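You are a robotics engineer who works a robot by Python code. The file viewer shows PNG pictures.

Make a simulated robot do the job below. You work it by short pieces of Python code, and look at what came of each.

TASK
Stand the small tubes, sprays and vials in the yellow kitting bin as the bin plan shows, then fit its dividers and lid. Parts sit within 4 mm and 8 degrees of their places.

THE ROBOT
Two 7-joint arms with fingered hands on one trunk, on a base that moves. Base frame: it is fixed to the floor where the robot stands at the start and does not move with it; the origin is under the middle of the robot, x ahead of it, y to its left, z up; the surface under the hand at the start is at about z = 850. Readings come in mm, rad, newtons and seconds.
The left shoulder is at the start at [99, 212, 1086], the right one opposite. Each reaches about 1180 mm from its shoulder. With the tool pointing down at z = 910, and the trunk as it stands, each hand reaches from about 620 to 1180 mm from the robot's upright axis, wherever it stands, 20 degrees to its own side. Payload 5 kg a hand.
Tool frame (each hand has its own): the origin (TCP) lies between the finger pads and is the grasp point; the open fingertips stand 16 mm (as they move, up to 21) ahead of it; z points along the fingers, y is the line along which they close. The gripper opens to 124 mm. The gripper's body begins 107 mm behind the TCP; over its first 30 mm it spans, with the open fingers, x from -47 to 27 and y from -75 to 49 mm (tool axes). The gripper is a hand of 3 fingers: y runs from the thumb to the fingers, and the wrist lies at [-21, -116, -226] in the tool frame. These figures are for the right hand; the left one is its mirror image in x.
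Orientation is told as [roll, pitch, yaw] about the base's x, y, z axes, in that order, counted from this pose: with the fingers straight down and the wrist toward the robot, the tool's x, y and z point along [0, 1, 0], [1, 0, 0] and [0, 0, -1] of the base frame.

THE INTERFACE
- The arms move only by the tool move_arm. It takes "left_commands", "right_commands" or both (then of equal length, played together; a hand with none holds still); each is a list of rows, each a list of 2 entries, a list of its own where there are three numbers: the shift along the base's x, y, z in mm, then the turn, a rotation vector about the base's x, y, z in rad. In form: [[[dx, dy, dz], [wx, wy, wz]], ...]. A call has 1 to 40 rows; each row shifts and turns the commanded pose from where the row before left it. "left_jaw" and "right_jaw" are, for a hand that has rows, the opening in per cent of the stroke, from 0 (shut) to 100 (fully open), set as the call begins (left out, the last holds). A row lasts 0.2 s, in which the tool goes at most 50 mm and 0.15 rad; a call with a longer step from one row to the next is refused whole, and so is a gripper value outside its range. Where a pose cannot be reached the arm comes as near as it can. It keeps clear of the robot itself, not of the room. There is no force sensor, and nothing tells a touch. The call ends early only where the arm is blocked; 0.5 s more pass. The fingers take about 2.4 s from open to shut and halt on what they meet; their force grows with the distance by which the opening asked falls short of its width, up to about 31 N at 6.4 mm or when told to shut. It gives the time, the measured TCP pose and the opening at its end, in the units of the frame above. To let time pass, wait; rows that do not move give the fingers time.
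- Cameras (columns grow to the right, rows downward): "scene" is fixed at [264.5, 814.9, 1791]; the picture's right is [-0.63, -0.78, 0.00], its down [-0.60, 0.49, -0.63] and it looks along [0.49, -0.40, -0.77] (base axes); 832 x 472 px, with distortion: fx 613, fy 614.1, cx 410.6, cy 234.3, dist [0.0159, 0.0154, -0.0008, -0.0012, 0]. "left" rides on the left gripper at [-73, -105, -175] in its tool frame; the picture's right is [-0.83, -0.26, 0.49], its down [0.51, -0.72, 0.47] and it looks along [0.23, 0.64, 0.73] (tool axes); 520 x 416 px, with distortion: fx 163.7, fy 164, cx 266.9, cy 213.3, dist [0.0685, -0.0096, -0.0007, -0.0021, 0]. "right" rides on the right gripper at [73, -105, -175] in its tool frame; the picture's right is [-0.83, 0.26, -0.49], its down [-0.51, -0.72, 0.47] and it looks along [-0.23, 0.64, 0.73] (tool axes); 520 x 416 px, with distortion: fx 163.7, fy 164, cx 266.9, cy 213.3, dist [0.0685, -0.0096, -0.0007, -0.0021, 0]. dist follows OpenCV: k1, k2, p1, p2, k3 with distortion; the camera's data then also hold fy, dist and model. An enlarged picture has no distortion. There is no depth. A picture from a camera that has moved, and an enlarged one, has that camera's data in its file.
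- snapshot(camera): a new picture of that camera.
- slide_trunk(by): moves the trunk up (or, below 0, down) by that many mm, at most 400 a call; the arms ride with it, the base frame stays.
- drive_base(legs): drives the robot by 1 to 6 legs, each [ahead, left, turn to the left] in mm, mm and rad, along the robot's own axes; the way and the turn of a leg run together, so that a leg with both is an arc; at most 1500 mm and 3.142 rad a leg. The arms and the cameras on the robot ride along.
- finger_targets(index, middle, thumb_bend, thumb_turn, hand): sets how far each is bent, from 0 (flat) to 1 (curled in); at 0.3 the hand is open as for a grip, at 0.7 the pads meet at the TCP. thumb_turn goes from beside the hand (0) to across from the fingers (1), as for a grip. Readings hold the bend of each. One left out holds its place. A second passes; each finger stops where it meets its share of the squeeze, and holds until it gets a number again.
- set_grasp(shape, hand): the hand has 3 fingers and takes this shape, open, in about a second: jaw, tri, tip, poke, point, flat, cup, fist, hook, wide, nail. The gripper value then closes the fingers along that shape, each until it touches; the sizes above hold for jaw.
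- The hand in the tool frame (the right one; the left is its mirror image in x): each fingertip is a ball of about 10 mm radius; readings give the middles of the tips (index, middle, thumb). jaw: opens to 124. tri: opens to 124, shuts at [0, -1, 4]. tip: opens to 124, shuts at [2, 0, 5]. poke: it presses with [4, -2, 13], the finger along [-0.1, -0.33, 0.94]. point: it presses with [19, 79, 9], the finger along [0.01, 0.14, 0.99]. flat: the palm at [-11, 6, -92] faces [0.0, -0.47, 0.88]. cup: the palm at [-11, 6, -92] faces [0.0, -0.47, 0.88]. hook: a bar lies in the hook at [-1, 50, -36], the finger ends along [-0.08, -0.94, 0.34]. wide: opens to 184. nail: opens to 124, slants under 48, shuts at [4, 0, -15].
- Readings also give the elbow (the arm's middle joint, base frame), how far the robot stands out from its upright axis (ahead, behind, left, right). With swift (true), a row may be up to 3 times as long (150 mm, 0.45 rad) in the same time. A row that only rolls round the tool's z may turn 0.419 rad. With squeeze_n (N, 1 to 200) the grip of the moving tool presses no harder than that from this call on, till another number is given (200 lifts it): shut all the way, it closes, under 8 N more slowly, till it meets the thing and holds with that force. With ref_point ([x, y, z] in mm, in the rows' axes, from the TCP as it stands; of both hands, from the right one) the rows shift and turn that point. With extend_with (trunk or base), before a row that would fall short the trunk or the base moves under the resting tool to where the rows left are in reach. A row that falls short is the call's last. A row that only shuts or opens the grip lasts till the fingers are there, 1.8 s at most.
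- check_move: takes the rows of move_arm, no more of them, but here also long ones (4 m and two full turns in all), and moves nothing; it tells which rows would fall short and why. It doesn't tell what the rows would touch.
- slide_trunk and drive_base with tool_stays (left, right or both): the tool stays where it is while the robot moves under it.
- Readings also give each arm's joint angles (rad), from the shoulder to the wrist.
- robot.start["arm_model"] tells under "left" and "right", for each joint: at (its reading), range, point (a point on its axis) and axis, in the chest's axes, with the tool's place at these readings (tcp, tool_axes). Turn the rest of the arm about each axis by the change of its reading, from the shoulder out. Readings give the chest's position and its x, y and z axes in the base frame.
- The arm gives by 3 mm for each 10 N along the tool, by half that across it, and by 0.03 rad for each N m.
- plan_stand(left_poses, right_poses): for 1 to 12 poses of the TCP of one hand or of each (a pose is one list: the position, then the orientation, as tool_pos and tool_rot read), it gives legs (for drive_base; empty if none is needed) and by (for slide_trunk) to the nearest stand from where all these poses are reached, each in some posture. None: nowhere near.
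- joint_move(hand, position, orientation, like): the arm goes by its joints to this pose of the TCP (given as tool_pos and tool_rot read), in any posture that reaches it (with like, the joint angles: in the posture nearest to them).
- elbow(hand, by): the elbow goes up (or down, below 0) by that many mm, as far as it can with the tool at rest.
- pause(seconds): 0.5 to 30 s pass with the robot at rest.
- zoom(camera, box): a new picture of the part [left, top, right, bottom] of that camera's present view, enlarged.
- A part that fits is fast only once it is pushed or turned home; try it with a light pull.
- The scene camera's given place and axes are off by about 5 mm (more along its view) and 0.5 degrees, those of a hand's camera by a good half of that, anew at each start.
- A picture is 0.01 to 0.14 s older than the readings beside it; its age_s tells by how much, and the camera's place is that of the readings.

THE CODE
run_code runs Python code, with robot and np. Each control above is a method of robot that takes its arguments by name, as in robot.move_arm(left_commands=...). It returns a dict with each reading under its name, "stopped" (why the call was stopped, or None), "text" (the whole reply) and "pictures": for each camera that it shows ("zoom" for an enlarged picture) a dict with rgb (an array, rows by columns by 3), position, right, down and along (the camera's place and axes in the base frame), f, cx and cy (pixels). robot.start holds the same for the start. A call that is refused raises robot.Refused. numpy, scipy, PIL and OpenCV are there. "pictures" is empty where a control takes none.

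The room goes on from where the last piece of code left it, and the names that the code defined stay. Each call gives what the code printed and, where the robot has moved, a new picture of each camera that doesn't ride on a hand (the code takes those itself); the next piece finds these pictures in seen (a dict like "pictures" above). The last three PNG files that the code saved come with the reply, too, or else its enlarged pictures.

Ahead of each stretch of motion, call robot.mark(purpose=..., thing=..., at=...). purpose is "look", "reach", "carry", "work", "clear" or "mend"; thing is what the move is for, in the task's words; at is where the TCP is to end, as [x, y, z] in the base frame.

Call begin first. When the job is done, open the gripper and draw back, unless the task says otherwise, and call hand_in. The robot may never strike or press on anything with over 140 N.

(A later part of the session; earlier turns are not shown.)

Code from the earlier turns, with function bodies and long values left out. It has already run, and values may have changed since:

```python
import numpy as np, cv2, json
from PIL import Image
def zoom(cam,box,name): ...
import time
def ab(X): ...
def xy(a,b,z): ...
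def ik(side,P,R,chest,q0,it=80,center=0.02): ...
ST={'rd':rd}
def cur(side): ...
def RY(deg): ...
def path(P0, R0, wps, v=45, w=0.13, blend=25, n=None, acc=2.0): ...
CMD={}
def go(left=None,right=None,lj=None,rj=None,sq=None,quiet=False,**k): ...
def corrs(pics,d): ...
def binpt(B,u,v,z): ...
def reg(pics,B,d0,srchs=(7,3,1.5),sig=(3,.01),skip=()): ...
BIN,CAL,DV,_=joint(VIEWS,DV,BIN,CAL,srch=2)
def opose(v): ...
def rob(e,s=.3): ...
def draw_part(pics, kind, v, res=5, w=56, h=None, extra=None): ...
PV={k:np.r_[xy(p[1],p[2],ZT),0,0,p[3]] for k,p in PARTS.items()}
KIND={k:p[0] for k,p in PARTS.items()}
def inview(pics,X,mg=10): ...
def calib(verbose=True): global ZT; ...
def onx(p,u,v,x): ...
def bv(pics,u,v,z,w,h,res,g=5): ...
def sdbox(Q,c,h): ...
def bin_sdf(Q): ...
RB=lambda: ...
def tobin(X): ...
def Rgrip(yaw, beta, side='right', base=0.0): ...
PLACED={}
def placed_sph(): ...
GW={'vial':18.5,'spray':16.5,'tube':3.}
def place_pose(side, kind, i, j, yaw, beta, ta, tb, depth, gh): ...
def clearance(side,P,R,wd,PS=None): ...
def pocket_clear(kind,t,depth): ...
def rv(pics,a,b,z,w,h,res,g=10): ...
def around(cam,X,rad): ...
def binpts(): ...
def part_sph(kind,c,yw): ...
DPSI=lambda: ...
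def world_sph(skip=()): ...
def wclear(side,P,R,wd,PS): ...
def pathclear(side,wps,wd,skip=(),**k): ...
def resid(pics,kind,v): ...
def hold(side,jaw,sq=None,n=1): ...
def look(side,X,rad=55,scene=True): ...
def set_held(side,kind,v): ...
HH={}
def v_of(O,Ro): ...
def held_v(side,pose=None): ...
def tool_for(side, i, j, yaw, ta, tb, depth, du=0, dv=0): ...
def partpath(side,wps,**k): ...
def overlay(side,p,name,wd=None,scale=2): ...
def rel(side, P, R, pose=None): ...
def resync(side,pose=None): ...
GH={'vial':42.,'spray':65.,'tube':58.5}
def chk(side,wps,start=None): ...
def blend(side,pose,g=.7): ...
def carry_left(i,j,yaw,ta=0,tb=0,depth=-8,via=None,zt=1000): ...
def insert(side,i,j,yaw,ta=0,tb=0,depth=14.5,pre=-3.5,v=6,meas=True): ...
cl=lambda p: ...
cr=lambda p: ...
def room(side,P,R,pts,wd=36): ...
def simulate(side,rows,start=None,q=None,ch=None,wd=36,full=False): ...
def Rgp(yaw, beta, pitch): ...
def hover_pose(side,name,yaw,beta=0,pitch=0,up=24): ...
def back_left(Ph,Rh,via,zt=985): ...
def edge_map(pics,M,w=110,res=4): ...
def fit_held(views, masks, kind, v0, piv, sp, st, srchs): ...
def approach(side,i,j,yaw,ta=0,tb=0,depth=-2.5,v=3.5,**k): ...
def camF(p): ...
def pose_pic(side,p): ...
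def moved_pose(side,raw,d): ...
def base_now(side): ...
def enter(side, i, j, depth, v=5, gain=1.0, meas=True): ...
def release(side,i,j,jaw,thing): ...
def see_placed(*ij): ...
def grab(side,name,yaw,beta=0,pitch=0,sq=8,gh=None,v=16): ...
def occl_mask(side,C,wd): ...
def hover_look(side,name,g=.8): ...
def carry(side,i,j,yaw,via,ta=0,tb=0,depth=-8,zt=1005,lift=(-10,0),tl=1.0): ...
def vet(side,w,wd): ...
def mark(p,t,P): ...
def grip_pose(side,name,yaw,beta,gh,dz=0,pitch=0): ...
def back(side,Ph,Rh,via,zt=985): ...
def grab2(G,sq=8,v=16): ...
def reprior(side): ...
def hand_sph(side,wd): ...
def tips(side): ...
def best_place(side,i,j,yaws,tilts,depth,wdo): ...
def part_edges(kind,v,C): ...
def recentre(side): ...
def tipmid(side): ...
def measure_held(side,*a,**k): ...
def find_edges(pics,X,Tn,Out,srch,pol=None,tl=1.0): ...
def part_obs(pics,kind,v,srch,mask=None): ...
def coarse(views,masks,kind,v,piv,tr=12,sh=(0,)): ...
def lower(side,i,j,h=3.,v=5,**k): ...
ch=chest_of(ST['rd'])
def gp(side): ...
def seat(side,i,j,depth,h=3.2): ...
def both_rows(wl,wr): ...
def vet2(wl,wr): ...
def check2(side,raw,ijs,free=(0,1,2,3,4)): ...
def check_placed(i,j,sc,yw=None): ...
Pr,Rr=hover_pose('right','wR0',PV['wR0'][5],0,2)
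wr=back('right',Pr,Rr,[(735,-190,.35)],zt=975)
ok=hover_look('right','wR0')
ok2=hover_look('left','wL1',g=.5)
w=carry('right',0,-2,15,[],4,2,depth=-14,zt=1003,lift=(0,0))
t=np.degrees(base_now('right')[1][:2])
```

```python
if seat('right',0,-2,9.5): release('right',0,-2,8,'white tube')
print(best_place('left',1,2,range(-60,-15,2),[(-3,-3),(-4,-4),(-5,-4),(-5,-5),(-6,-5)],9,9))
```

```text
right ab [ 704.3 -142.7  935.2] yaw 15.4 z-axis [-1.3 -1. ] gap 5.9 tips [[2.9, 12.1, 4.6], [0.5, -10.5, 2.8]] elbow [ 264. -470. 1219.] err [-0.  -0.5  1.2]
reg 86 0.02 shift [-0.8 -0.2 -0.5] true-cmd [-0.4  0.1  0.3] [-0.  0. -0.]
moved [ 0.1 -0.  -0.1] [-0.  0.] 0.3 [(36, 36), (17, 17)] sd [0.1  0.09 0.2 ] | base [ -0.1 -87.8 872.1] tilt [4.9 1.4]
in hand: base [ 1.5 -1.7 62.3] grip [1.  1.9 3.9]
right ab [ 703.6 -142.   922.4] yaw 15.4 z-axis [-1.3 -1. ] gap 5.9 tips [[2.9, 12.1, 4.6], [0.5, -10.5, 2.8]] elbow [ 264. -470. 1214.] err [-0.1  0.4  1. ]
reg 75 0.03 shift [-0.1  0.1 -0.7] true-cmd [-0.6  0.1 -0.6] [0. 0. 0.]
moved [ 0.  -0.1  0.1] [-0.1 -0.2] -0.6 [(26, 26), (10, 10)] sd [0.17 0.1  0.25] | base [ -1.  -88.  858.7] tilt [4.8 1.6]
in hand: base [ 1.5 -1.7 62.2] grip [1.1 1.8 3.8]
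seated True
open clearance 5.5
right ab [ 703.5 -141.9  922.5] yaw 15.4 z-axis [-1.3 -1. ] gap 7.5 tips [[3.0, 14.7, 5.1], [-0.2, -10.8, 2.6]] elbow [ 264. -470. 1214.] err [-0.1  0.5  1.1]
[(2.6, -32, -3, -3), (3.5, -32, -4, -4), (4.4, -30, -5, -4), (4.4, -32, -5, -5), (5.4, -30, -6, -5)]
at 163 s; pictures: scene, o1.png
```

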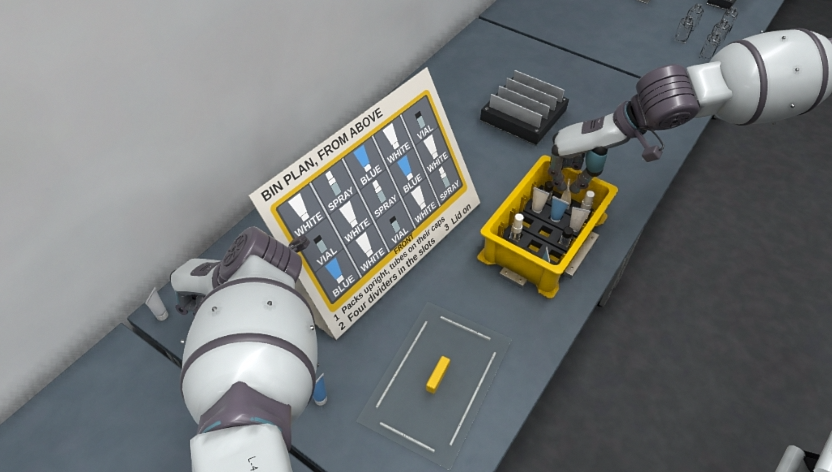

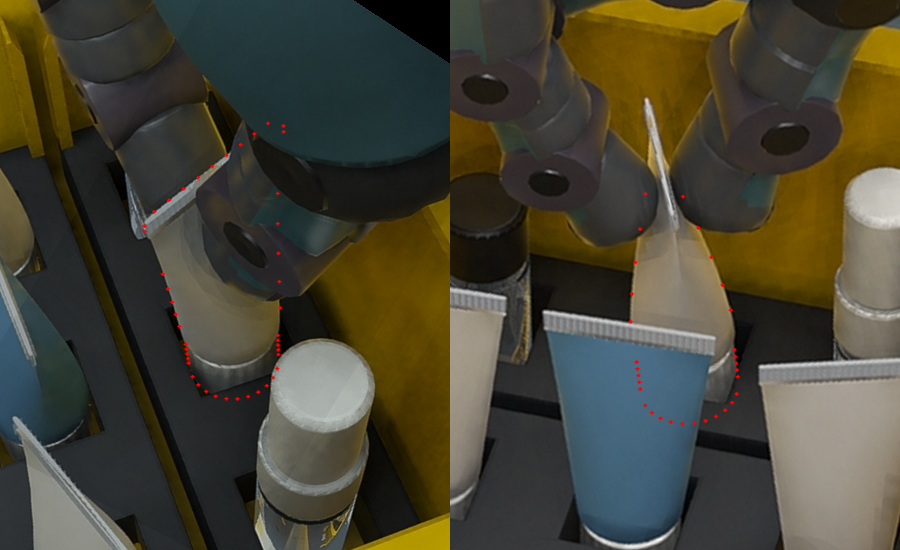

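```python
time.sleep(.5);zoom('scene',[520,150,620,230],'za');see_placed((0,-2))
```

```text
za (474, 832, 3) {'f': 3634.6, 'cx': -528.4, 'cy': 498.5}
(0, -2) tube offset [ 1.8 -0.8  0. ] 29 [(5, 6)]
at 163 s; pictures: za.png, o2.png
```

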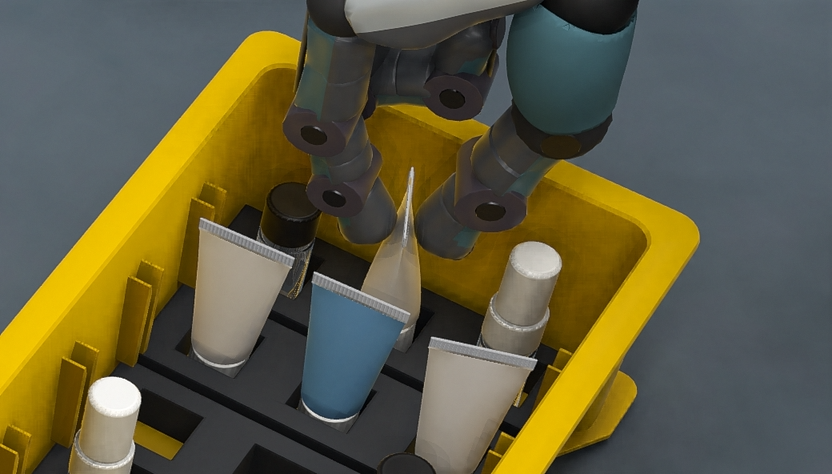

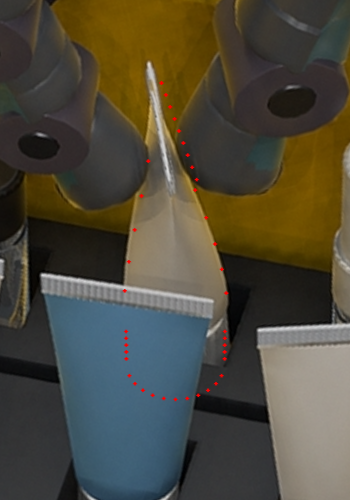

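```python
hold('right',11.5,n=2);time.sleep(.5);zoom('scene',[520,150,620,230],'za');see_placed((0,-2))
```

```text
right ab [ 703.6 -141.9  922.6] yaw 15.4 z-axis [-1.3 -1. ] gap 15.5 tips [[1.9, 17.1, 5.5], [0.0, -16.9, 2.3]] elbow [ 264. -470. 1214.] err [-0.   0.5  1.2]
za (474, 832, 3) {'f': 3634.6, 'cx': -528.4, 'cy': 498.5}
(0, -2) tube offset [ 1.1 -1.9  0. ] 13 [(8, 8)]
at 164 s; pictures: scene, za.png, o2.png
```

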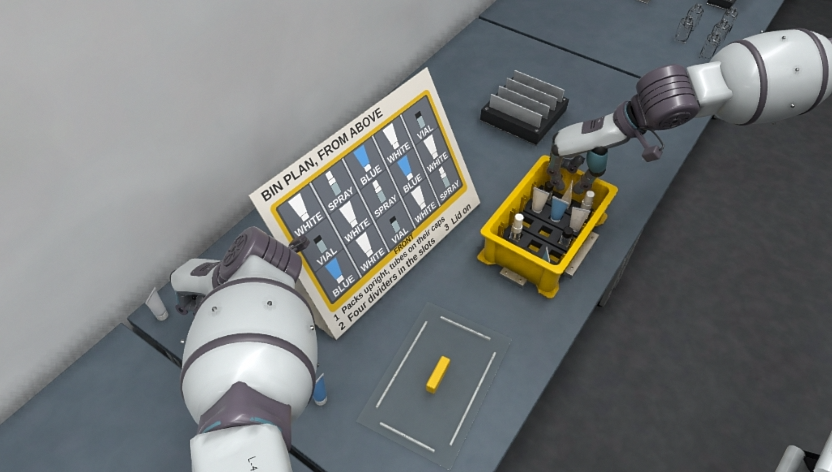

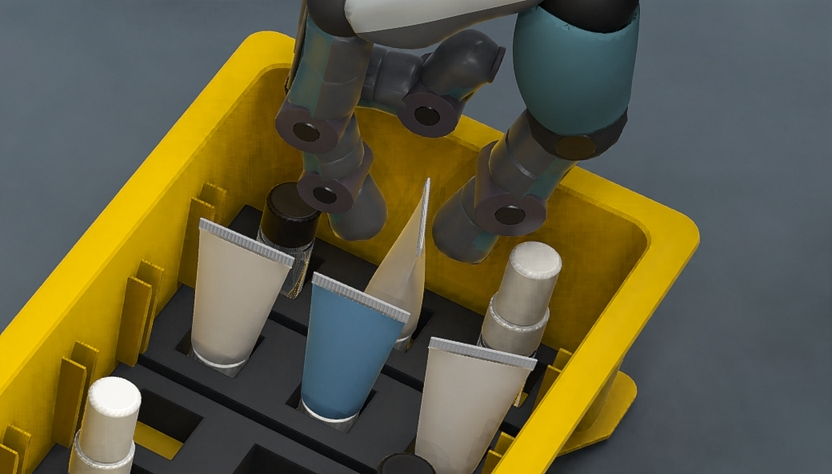

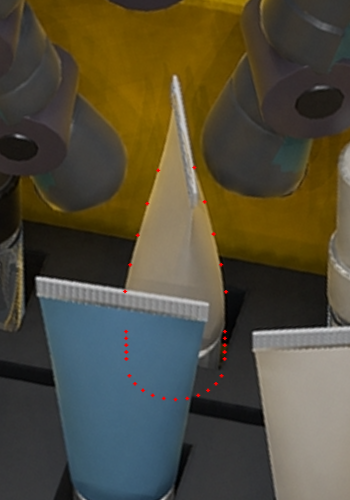

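```python
P,R=CMD['right'];wr=[(P+[0,0,20],R,14),(P+[0,0,60],R,35),(xy(800,-300,1030),RY(40))];vet('right',wr,15)
wl=carry('left',1,2,-31,[(950,500,.1),(820,430,.5)],-5.5,-4.5,depth=-15,zt=1008,lift=(-15,10));vet('left',wl,4);vet2(wl,wr)
```

```text
hand 7.7 [65.4, 94.3, 100.8] part None
right 8 board 145 wall 379 elbowz 1217 marg 0.30 err 0 elbow [ 290. -469. 1236.] q [ 1.51  1.29 -1.09  1.68  1.75 -1.05 -0.51] | ['every row is in reach']
hand 14.4 [26.6, 16.8, 14.4] part 13.3
left 22 board 27 wall 128 elbowz 1202 marg 0.21 err 0 elbow [ 686.  489. 1202.] q [ 1.78  0.32 -1.72  2.08  0.48 -1.6   1.29] | ['every row is in reach']
hands apart 199 every row is in reach
at 164 s; pictures: scene
```

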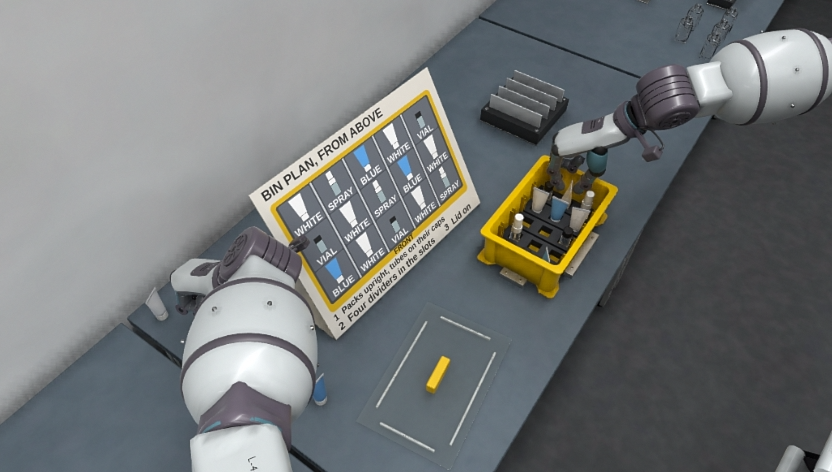

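```python
def bincorners(): return binpt(BIN,np.array([-60,60,-60,60.]),np.array([-105,-105,105,105.]),np.full(4,890.))
OTHER={}
def _mh(side,usebin=True,sp=1.2,st=.08,srchs=(2,1.2,.8),name='o1.png',usescene=True,skip=(),sig=None,vw=None):
    time.sleep(.6)
    v=held_v(side);kind=HH[side]['kind'];wd=GW[kind];X=v[:3]+[0,0,28]
    raw=around(side,np.vstack([X,bincorners()]) if usebin else X,35 if usebin else 60)
    d=CAL[side].copy();pose=pose_pic(side,raw[0])
    if usebin:
        d2,o,e=reg(raw,BIN,d,srchs=(3,1.5,1),sig=(1,.003),skip=list(PLACED)+list(skip))
        p2=moved_pose(side,raw[0],d2);print('reg',len(o),round(e,2),'shift',ab(p2[0]-pose[0]).round(1),'true-cmd',ab(p2[0]-CMD[side][0]).round(1))
        if len(o)>20 and e<.15:d=d2;pose=p2
    v=held_v(side,pose) if vw is None else vw;pc=corrs(raw,d);sc=corrs(around('scene',X,55),CAL['scene'])
    vs=[pc,sc] if usescene else [pc];ms=[occl_mask(side,p[0]['position'],wd) for p in vs]
    if usebin and OTHER.get(side):
        s2='left' if side=='right' else 'right';r2=around(s2,np.vstack([X,bincorners()]),35)
        d2,o,e=reg(r2,BIN,CAL[s2],srchs=(3,1.5,1),sig=(1,.003),skip=list(PLACED)+list(skip));print('other reg',len(o),round(e,2))
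        if len(o)>20 and e<.15:
            p=corrs(r2,d2);vs.append(p);m1=occl_mask(side,p[0]['position'],wd,True);ms.append(m1)
    v2,q,sd=fit_held(vs,ms,kind,v,GH[kind],sp,st,srchs)
    O,Ro=opose(v2);print('moved',ab(v2[:3]-v[:3]).round(1),np.degrees(v2[3:5]-v[3:5]).round(1),round(v2[5]-v[5],1),q,'sd',sd,'| base',tobin(O)[0].round(1),'tilt',np.degrees(RB().T@Ro[:,2])[:2].round(1))
    HH[side].update(O=pose[1].T@(O-pose[0]),R=pose[1].T@Ro);HH[side]['pose']=pose
    print('in hand: base',HH[side]['O'].round(1),'grip',(HH[side]['O']+GH[kind]*HH[side]['R'][:,2]).round(1))
    Image.fromarray(np.hstack([draw_part(p,kind,v2,res=5,w=80,h=105) for p in vs])).save(name)
    return v2,raw
_om=occl_mask
def occl_mask(side,C,wd,othercam=False):
    if not othercam:return _om(side,C,wd)
    s2='left' if side=='right' else 'right';m2=_om(s2,C,15)
    P,R=cur(side);S=hand_sph(side,wd);Q=P+S[:,:3]@R.T;r=S[:,3]
    PS=world_sph([HH.get(side,{}).get('name')])
    def m(X,L=None,tag=None):
        D=X-C;n=np.linalg.norm(D,axis=1);D=D/n[:,None];t=(Q-C)@D.T;d=np.sqrt(np.maximum(((Q-C)**2).sum(1)[:,None]-t*t,0))
        return m2(X)&~((d<r[:,None]+.5)&(t<n[None]-3)&(t>60)).any(0)
    return m
mark('carry','white tube',wl[-1][0]-[0,0,24])
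r=go(left=wl,right=wr);OTHER['left']=True
v2,raw=measure_held('left',sp=1.2,st=.05,srchs=(3,2,1.2,.8))
t=np.degrees(base_now('left')[1][:2]);print([best_place('left',1,2,[y],[tuple(t)],9.5,13)[0][:2] for y in range(-43,-22,4)])
```

```text
left ab [734.2  29.3 947.2] yaw -31.0 z-axis [15.4 11.5] gap 3.9 tips [[-2.8, 8.8, 4.2], [-0.7, -12.5, 2.3]] elbow [ 695.  480. 1258.] err [ 0.3  1.1 -0.5]
right ab [ 800.  -300.4 1030.5] yaw 40.0 z-axis [-0.2 -0.1] gap 15.5 tips [[1.9, 17.1, 5.5], [0.0, -16.9, 2.3]] elbow [ 290. -470. 1235.] err [-0.  -0.4  0.5]
reg 84 0.03 shift [-0.6 -1.5 -0.7] true-cmd [-1.3  0.1  1.1]
other reg 74 0.02
moved [-0.5  1.2 -0.7] [0.8 1.5] 3.1 [(37, 37), (0, 0), (30, 30)] sd [0.08 0.09 0.1 ] | base [ 38.6  88.3 884. ] tilt [-4.1 -5.7]
in hand: base [-12.8  -7.5  63.6] grip [-1.7 -0.3  6.6]
[(0.7, -43), (1.7, -39), (3.1, -35), (3.8, -31), (3.5, -27), (2.7, -23)]
at 169 s; pictures: scene, o1.png
```

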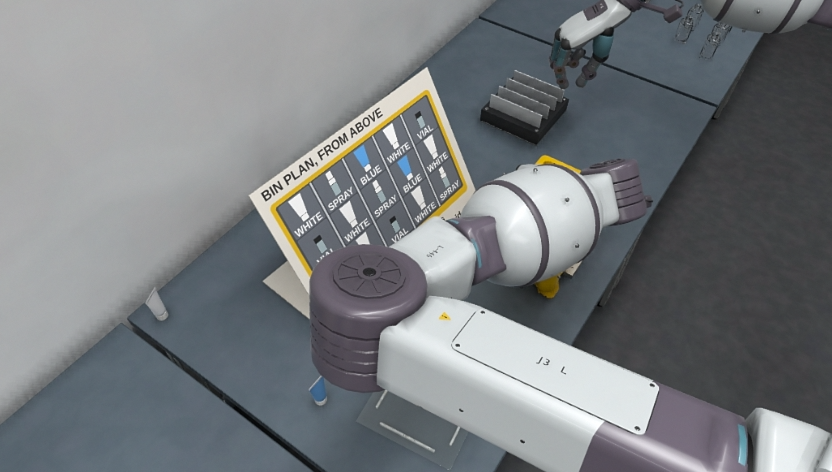

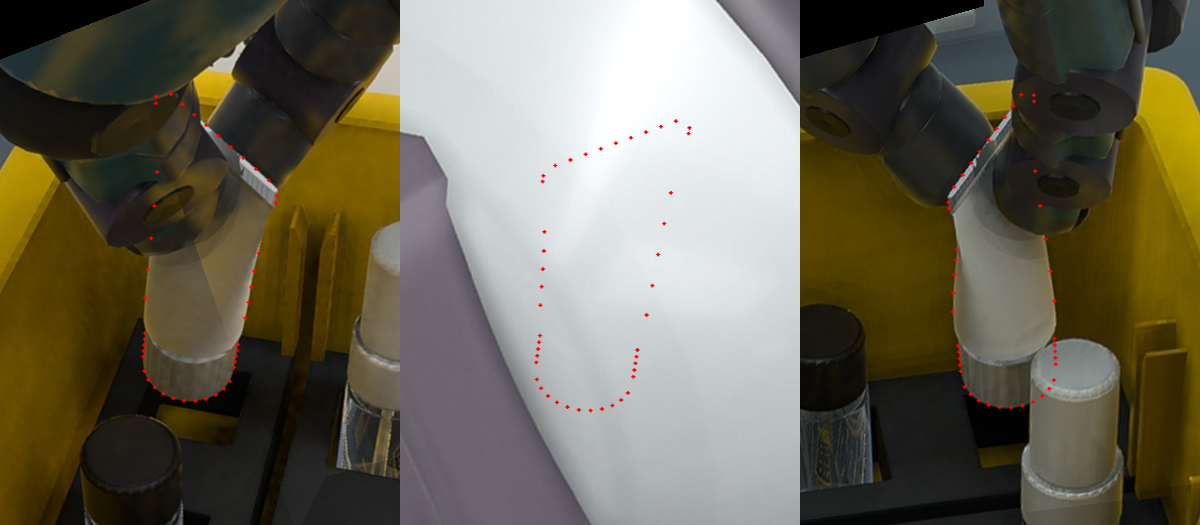

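```python
def seen_free(side,i,j):
    time.sleep(.5);X=binpt(BIN,i*42,j*44,885);raw=around(side,X,60);pc=corrs(raw,CAL[side]);kind,y0=PLACED[(i,j)]
    v=np.r_[binpt(BIN,i*42,j*44,853.4),0,0,y0+DPSI()];Image.fromarray(draw_part(pc,kind,v,res=5,w=90,h=105)).save('o2.png')
if seat('left',1,2,9): release('left',1,2,10.5,'white tube');seen_free('left',1,2)
```

```text
left ab [735.7  29.  936.2] yaw -31.0 z-axis [15.4 11.5] gap 3.9 tips [[-2.8, 8.8, 4.2], [-0.7, -12.5, 2.3]] elbow [ 693.  476. 1255.] err [-0.1  1.3 -0.5]
reg 76 0.04 shift [-0.4 -1.5  0.2] true-cmd [-1.6  0.6  0.1]
other reg 72 0.02
moved [-0.1 -0.   0.1] [-0.  -0.1] 0.3 [(33, 33), (0, 0), (29, 29)] sd [0.09 0.09 0.11] | base [ 40.1  88.1 872.1] tilt [-4.2 -5.6]
in hand: base [-12.8  -7.5  63.4] grip [-1.7 -0.4  6.4]
off; stop
at 170 s; pictures: scene, o1.png
```

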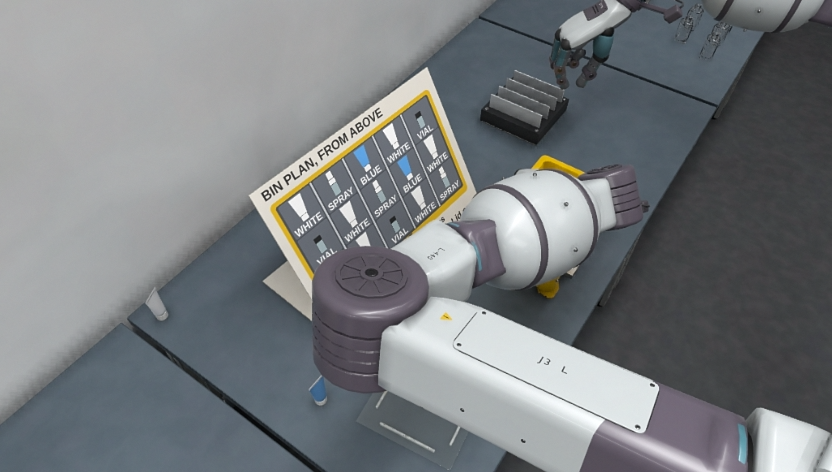

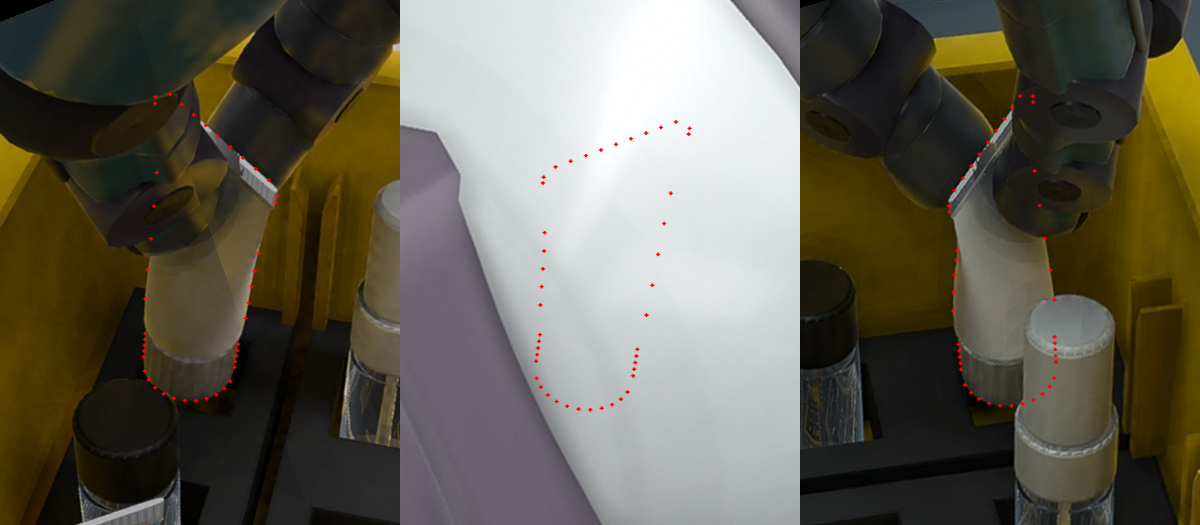

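```python
def finish(side,i,j,depth):
    O0=HH[side]['O'].copy();enter(side,i,j,depth);B,ax=base_now(side)
    ok=abs(HH[side]['O'][2]-O0[2])<1.2 and B[2]<BIN['zf']-depth+2.5;print('seated',ok);return ok
if finish('left',1,2,9): release('left',1,2,10.5,'white tube');seen_free('left',1,2)
```

```text
left ab [740.1  29.8 924.6] yaw -31.0 z-axis [15.4 11.5] gap 3.9 tips [[-2.8, 8.8, 4.2], [-0.7, -12.5, 2.3]] elbow [ 697.  475. 1245.] err [3.7 1.2 0.2]
reg 69 0.04 shift [-0.2 -0.4  0.2] true-cmd [1.8 0.5 0.1]
other reg 72 0.02
moved [-0.4 -0.1  0. ] [-0.2  0.4] -0.3 [(26, 26), (0, 0), (22, 22)] sd [0.1  0.11 0.12] | base [ 43.6  88.8 859.8] tilt [-3.7 -5.5]
in hand: base [-13.1  -7.8  63.3] grip [-1.7 -0.4  6.4]
seated True
open clearance 3.9
left ab [740.1  29.8 925.1] yaw -31.0 z-axis [15.4 11.5] gap 14.2 tips [[-3.4, 15.9, 5.3], [0.2, -17.4, 3.0]] elbow [ 697.  475. 1245.] err [3.7 1.2 0.7]
at 173 s; pictures: scene, o1.png, o2.png
```

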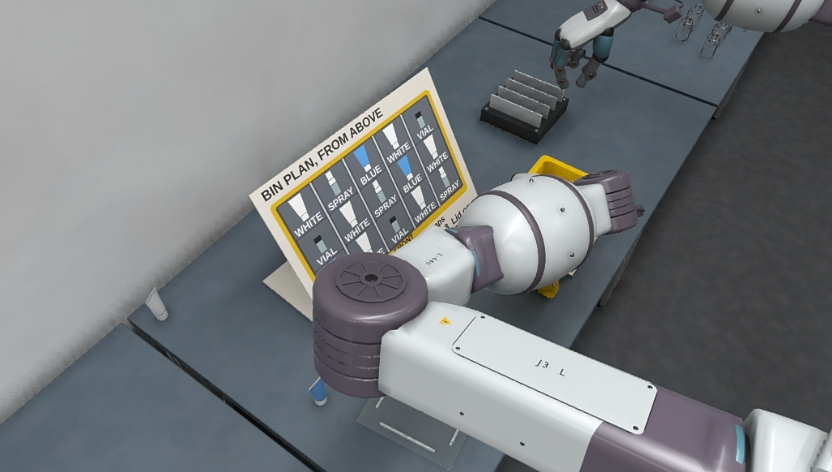

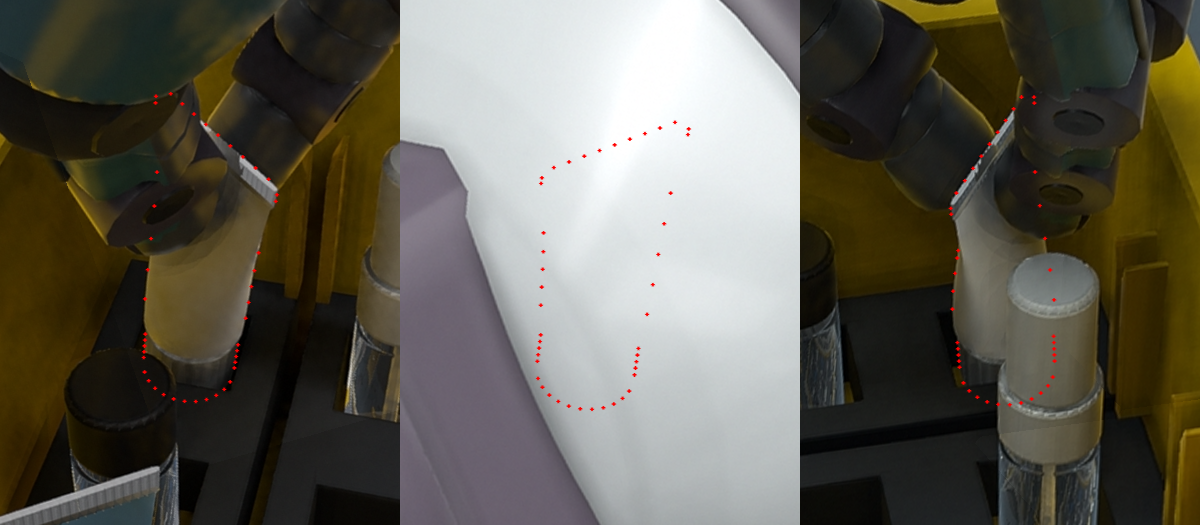

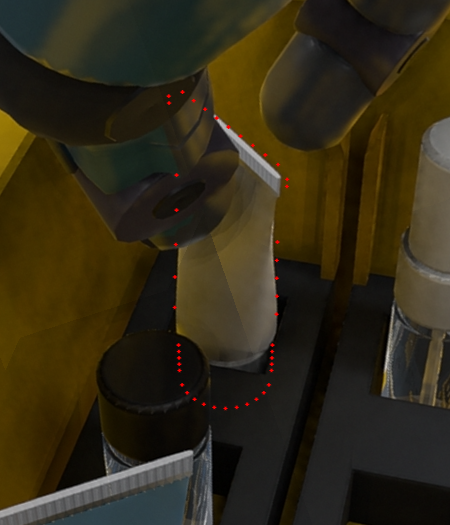

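```python
Pl,Rl=hover_pose('left','bL1',PV['bL1'][5],0,1);wl=back('left',Pl,Rl,[(750,250,.4)],zt=980);vet('left',wl,14)
```

```text
hand 8.6 [40.1, 27.4, 18.5] part None
left 15 board 98 wall 338 elbowz 1238 marg 0.19 err 0 elbow [ 463.  826. 1238.] q [ 1.7   1.19 -1.56  2.13  0.72 -1.22  1.35] | ['every row is in reach']
at 173 s; pictures: scene
```

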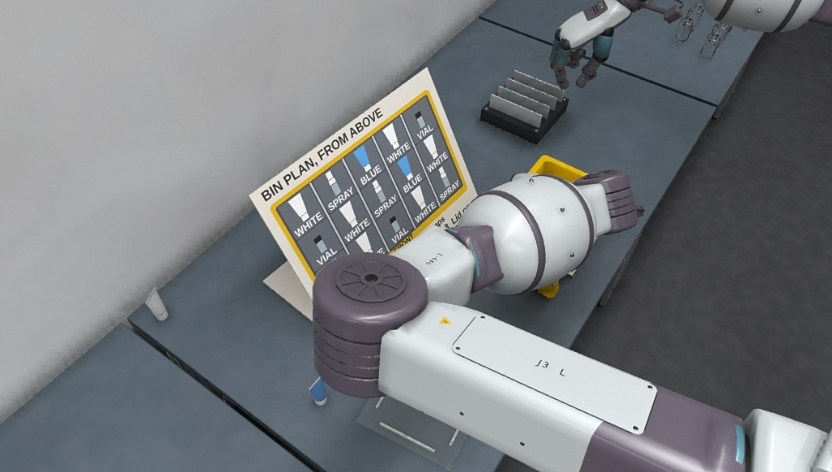

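```python
mark('reach','blue tube',Pl-[0,0,32]);r=go(left=wl);ok=hover_look('left','bL1')
raw=around('right',bincorners(),35);Image.fromarray(check2('right',raw,[(1,2),(0,2),(-1,2),(1,-1),(0,-2),(-1,-2),(-1,-1)])).save('o2.png')
if ok:
    grab2({'left':('bL1',PV['bL1'][5],0,1)})
    for t in((0,0),(0,-3),(-2,-3),(-3,-2)):print([best_place('left',1,0,[y],[t],10,13)[0] for y in range(-110,-59,10)])
```

```text
left ab [835.6 462.3 944.8] yaw 8.1 z-axis [ 1.1 -0.1] gap 14.6 tips [[-3.4, 15.9, 5.3], [0.2, -17.4, 3.0]] elbow [ 475.  820. 1272.] err [4.  0.8 0.3]
bL1 hand-world [-0.7  1.   0. ] -1.0 [(35, 35)] pic-cmd [3.  0.3 0.1] read-cmd [4.  0.8 0.3]
(1, 2) tube offset [ -0.1  -0.1 853.5] tilt [ 0.  -0.3] -43 [(21, 21), (15, 15)]
(0, 2) vial offset [ -0.7   2.4 853.7] tilt [-0.  -1.4] 68 [(30, 34), (7, 9)]
(-1, 2) tube offset [  0.7  -0.8 853.7] tilt [0.3 0.1] 36 [(26, 29), (15, 15)]
(1, -1) tube offset [ -0.5  -0.7 853.6] tilt [ 0.  -0.1] 92 [(24, 26), (25, 25)]
(0, -2) tube offset [  1.6   0.5 854.4] tilt [-2.2 -1.6] 21 [(16, 17), (14, 14)]
(-1, -2) spray offset [  1.1   1.2 853.6] tilt [ 0.2 -0.6] 52 [(22, 22), (31, 33)]
(-1, -1) tube offset [ -0.7   1.5 853.9] tilt [-0.2 -2.4] 109 [(30, 30), (24, 24)]
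left ab [832.6 461.7 912.5] yaw 8.1 z-axis [1.2 0. ] gap 17.8 tips [[-1.4, 18.9, 5.7], [-0.3, -20.7, 3.9]] elbow [ 477.  822. 1263.] err [ 1.   0.2 -0. ]
left ab [832.5 461.6 912.4] yaw 8.1 z-axis [ 1.2 -0.1] gap 4.6 tips [[-3.9, 11.3, 5.0], [-1.3, -10.6, 3.5]] elbow [ 477.  822. 1263.] err [ 0.9  0.1 -0.1]
moved [-1.5 -0.7 -0.8] [-0.5  0.5] -2.7 [(35, 35), (0, 0)] sd [0.3  0.45 1.08] | base [137.  512.9 850.6] tilt [2.9 1. ]
in hand: base [-2.  -3.  63.7] grip [-1.8  1.4  5.4]
[(1.3, -110, 0, 0), (0.8, -100, 0, 0), (-0.4, -90, 0, 0), (-0.4, -80, 0, 0), (1.6, -70, 0, 0), (2.7, -60, 0, 0)]
[(2.3, -110, 0, -3), (4.2, -100, 0, -3), (3.0, -90, 0, -3), (3.1, -80, 0, -3), (4.9, -70, 0, -3), (2.3, -60, 0, -3)]
[(4.7, -110, -2, -3), (3.9, -100, -2, -3), (2.9, -90, -2, -3), (3.5, -80, -2, -3), (5.5, -70, -2, -3), (4.8, -60, -2, -3)]
[(4.9, -110, -3, -2), (2.7, -100, -3, -2), (1.7, -90, -3, -2), (2.6, -80, -3, -2), (4.9, -70, -3, -2), (6.3, -60, -3, -2)]
at 179 s; pictures: scene, o2.png, o1.png
```

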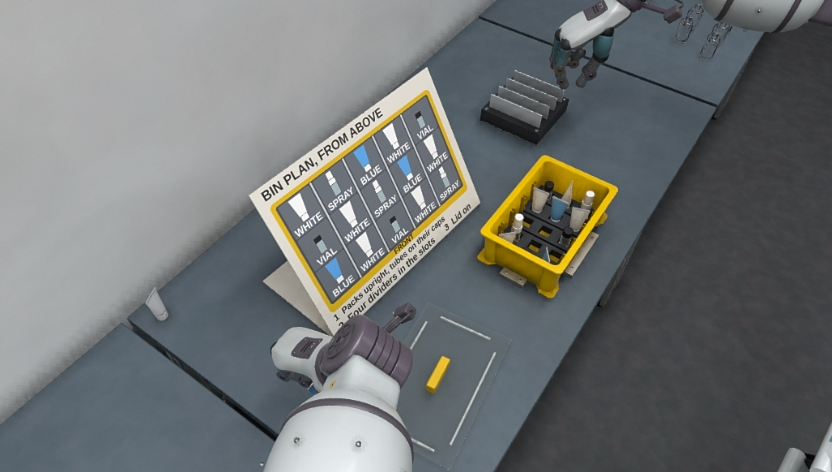

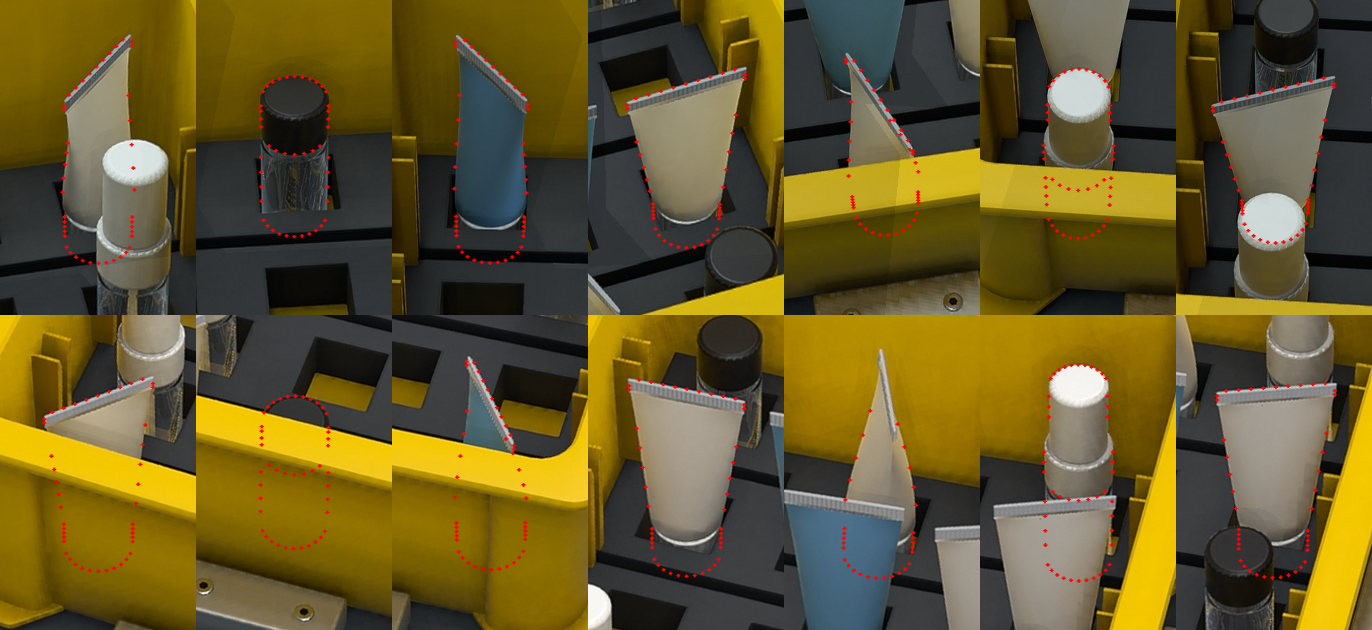

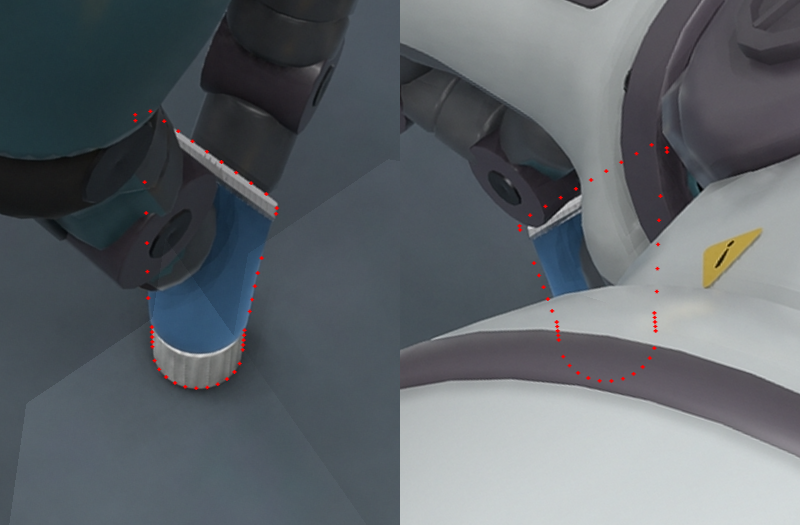

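```python
w=carry('left',1,0,-66,[(760,250,.5)],-2.5,-2.5,depth=-15,zt=1008,lift=(-15,0));vet('left',w,4)
mark('carry','blue tube',w[-1][0]-[0,0,24])
r=go(left=w);v2,raw=measure_held('left',sp=1.2,st=.05,srchs=(3,2,1.2,.8))
t=np.degrees(base_now('left')[1][:2]);print([best_place('left',1,0,[y],[tuple(t)],10,13)[0][:2] for y in range(-78,-53,4)])
```

```text
hand 18.0 [29.0, 20.0, 18.0] part 15.4
left 20 board 105 wall 341 elbowz 1171 marg 0.23 err 0 elbow [ 676.  508. 1171.] q [ 1.69  0.36 -1.54  1.88  0.9  -0.99  0.57] | ['every row is in reach']
left ab [739.6 -54.1 947.1] yaw -65.5 z-axis [ 4.6 -1.2] gap 4.1 tips [[-3.4, 10.7, 4.5], [-0.7, -11.0, 3.3]] elbow [ 694.  496. 1263.] err [ 0.3  0.9 -0.4]
reg 77 0.02 shift [-0.9 -0.8  0.2] true-cmd [-2.6  0.6  0.9]
other reg 64 0.03
moved [ 0.7 -0.8  0.2] [-0.7 -0.9] 2.4 [(35, 36), (0, 0), (35, 35)] sd [0.07 0.08 0.1 ] | base [ 39.6  -0.6 884.8] tilt [-3.3 -1.7]
in hand: base [-1.7 -1.9 63.6] grip [-1.8  1.3  5.2]
[(3.2, -78), (4.0, -74), (5.0, -70), (6.1, -66), (7.0, -62), (5.5, -58), (4.2, -54)]
at 183 s; pictures: scene, o1.png
```

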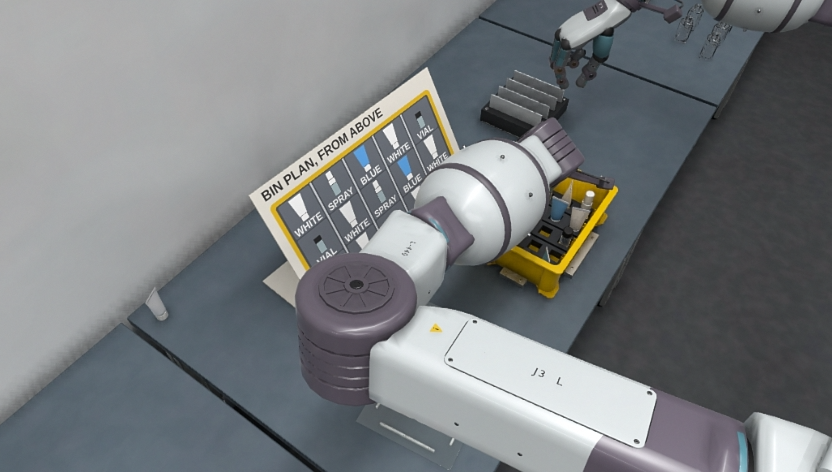

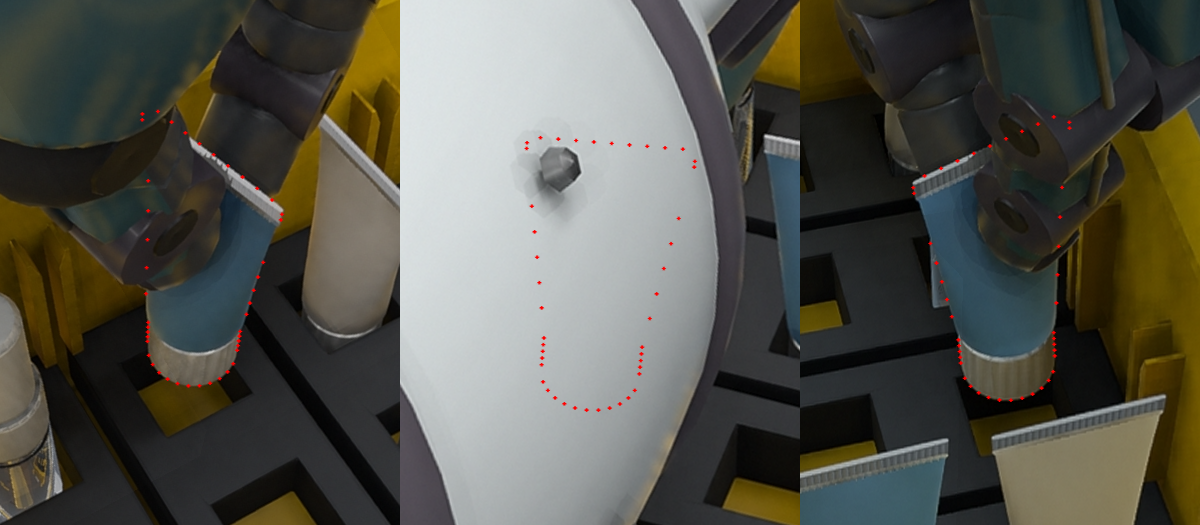

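```python
def seat(side,i,j,depth,h=3.2):
    lower(side,i,j,h);B,ax=base_now(side)
    if np.abs(B[:2]-[i*42,j*44]).max()>2.1 or B[2]<BIN['zf']+.8: print('off; stop');return False
    O0=HH[side]['O'].copy();enter(side,i,j,depth,gain=.75);B,ax=base_now(side)
    ok=abs(HH[side]['O'][2]-O0[2])<1.2 and B[2]<BIN['zf']-depth+2.5;print('seated',ok);return ok
if seat('left',1,0,10.5): release('left',1,0,11,'blue tube');seen_free('left',1,0)
for bet,pit in((0,6),(6,6),(6,8),(10,6)):
    P,R=grip_pose('left','wL2',PV['wL2'][5]-6,bet,58.5,0,pit);q,err,marg,pts=ik('left',P,R,ch,[1.9,.6,-1.5,1.,1.7,-.9,-.3]);print(bet,pit,np.round(room('left',P,R,pts,20)[:2]))
```

```text
left ab [741.6 -54.2 932.3] yaw -65.4 z-axis [ 4.5 -1.2] gap 4.1 tips [[-3.4, 10.7, 4.5], [-0.7, -11.0, 3.3]] elbow [ 690.  496. 1255.] err [ 2.8 -0.3 -3.2]
reg 79 0.03 shift [-0.2  0.4  0.9] true-cmd [ 1.5  0.8 -1. ]
other reg 62 0.03
moved [-0.  0.  0.] [-0.1  0.1] 0.8 [(35, 35), (0, 0), (28, 28)] sd [0.07 0.08 0.11] | base [ 43.3   0.7 870.9] tilt [-3.3 -1.7]
in hand: base [-1.7 -2.  63.6] grip [-1.7  1.3  5.2]
left ab [740.7 -53.4 919.9] yaw -65.5 z-axis [ 4.5 -1.3] gap 4.1 tips [[-3.4, 10.7, 4.5], [-0.7, -11.0, 3.3]] elbow [ 693.  495. 1248.] err [ 1.1  0.1 -1.9]
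reg 72 0.01 shift [-0.9 -0.5 -0.4] true-cmd [-0.1  0.3 -0.3]
other reg 57 0.02
moved [-0.  0. -0.] [ 0. -0.] -0.2 [(24, 25), (0, 0), (19, 20)] sd [0.12 0.12 0.14] | base [ 42.4   0.6 857.8] tilt [-3.3 -1.6]
in hand: base [-1.7 -2.  63.6] grip [-1.7  1.2  5.2]
seated True
open clearance 5.2
left ab [740.7 -53.3 920.2] yaw -65.5 z-axis [ 4.5 -1.3] gap 15.2 tips [[-3.4, 16.8, 4.7], [-0.3, -18.0, 2.9]] elbow [ 693.  495. 1248.] err [ 1.1  0.2 -1.6]
0 6 [32. 20.]
6 6 [40. 22.]
6 8 [35. 23.]
10 6 [45. 23.]
at 187 s; pictures: scene, o1.png, o2.png
```

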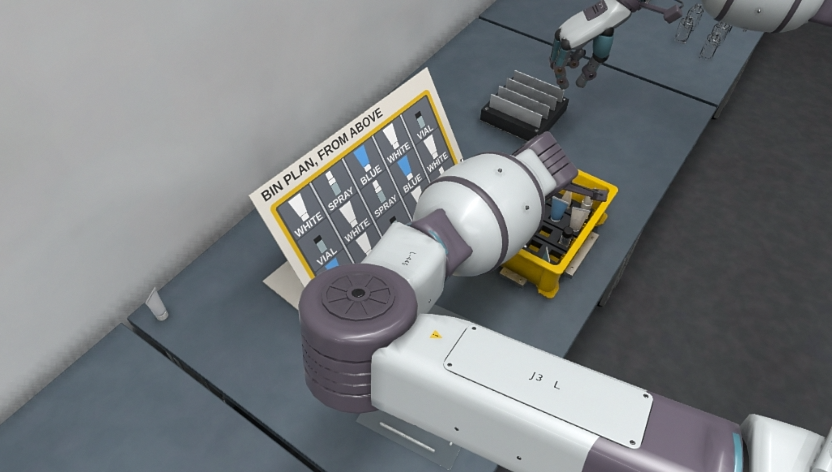

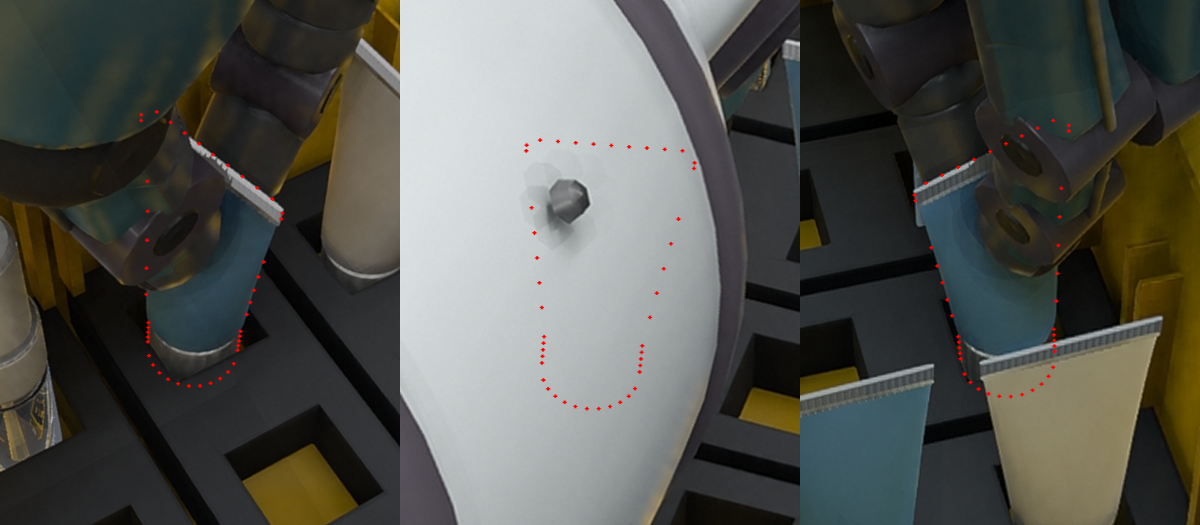

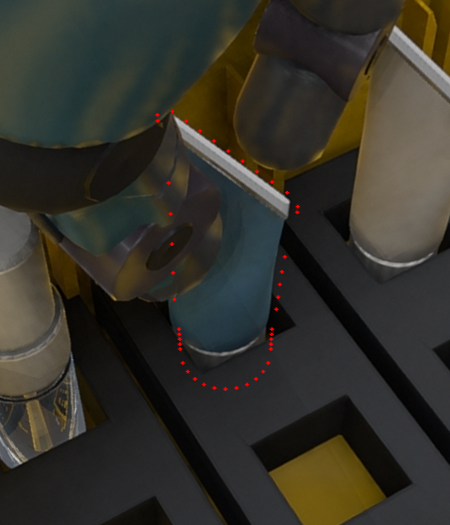

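```python
Pl,Rl=hover_pose('left','wL2',PV['wL2'][5]-2,9,6);wl=back('left',Pl,Rl,[(740,120,.05),(830,460,.45),(1050,560,.85)],zt=980);vet('left',wl,16)
P,R=grip_pose('left','wL2',PV['wL2'][5]-2,9,58.5,0,6);print(simulate('left',path(*CMD['left'],wl+[(P,R)]),wd=20))
```

```text
hand 8.5 [41.8, 27.5, 18.5] part None
left 24 board 41 wall 18 elbowz 1183 marg 0.31 err 0 elbow [ 615.  669. 1183.] q [ 1.65  0.72 -1.32  1.14  0.73 -1.05  1.27] | ['every row is in reach']
board 40 wall 23 elbowz 1170 marg 0.31 err 0 elbow [ 614.  664. 1170.] q [ 1.62  0.7  -1.33  1.11  0.71 -1.01  1.28]
at 187 s; pictures: scene
```

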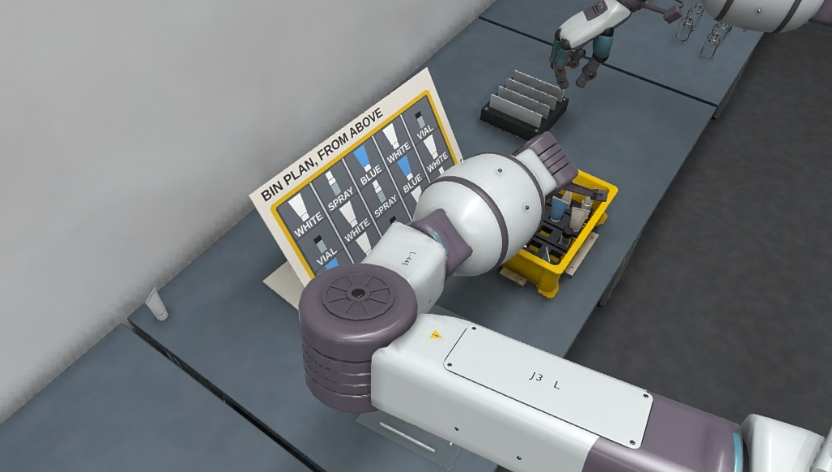

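```python
import inspect
print(ST['rd']['time'] if 'time' in ST['rd'] else ST['rd'].keys())
for k in ['wL2','wR3','sB']:
    print(k,PV[k],KIND[k])
print([ (np.round(ab(w[0]),1)) for w in wl])
```

```text
dict_keys(['stopped', 'text', 'time_s', 'left_tool_pos', 'left_tool_rot', 'left_finger_gap', 'left_shape', 'left_bend', 'left_fingertips', 'left_joint angles', 'left_elbow', 'right_tool_pos', 'right_tool_rot', 'right_finger_gap', 'right_shape', 'right_bend', 'right_fingertips', 'right_joint angles', 'right_elbow', "left joints allow a turn about the tool's z of", 'trunk travel left (down, up)', 'robot x, y, heading', 'stands out', 'chest position', 'chest axes', 'pictures'])
wL2 [987.2  797.83 849.53   0.     0.    23.85] tube
wR3 [1041.63  147.72  849.53    0.      0.    -27.32] tube
sB [1059.31  426.06  849.53    0.      0.     -0.04] spray
[array([738.8, -53.3, 941.8]), array([738. , -53.1, 961.8]), array([740., 120., 990.]), array([830., 460., 990.]), array([1050.,  560.,  990.]), array([1163. ,  507.6,  972.2]), array([1163. ,  507.6,  944.2])]
at 187 s; pictures: none, as the robot has not moved
```

```python
Pl,Rl=hover_pose('left','wL2',PV['wL2'][5]-2,9,6)
print(ab(Pl))
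mark('reach','white tube',Pl-[0,0,32]); go(left=wl); hover_look('left','wL2')
print(PV['wL2'])
```

```text
[1163.02  507.6   944.2 ]
left ab [1164.7  507.3  943.2] yaw 30.7 z-axis [ 8.8 -6. ] gap 15.6 tips [[-3.4, 16.8, 4.7], [-0.3, -18.0, 2.9]] elbow [ 628.  668. 1253.] err [ 1.7 -0.3 -1. ]
wL2 hand-world [0.6 1.6 0. ] -1.8 [(31, 31)] pic-cmd [1.7 1.5 0.5] read-cmd [ 1.7 -0.3 -1. ]
[987.2  797.83 849.53   0.     0.    22.97]
at 193 s; pictures: scene, o1.png
```

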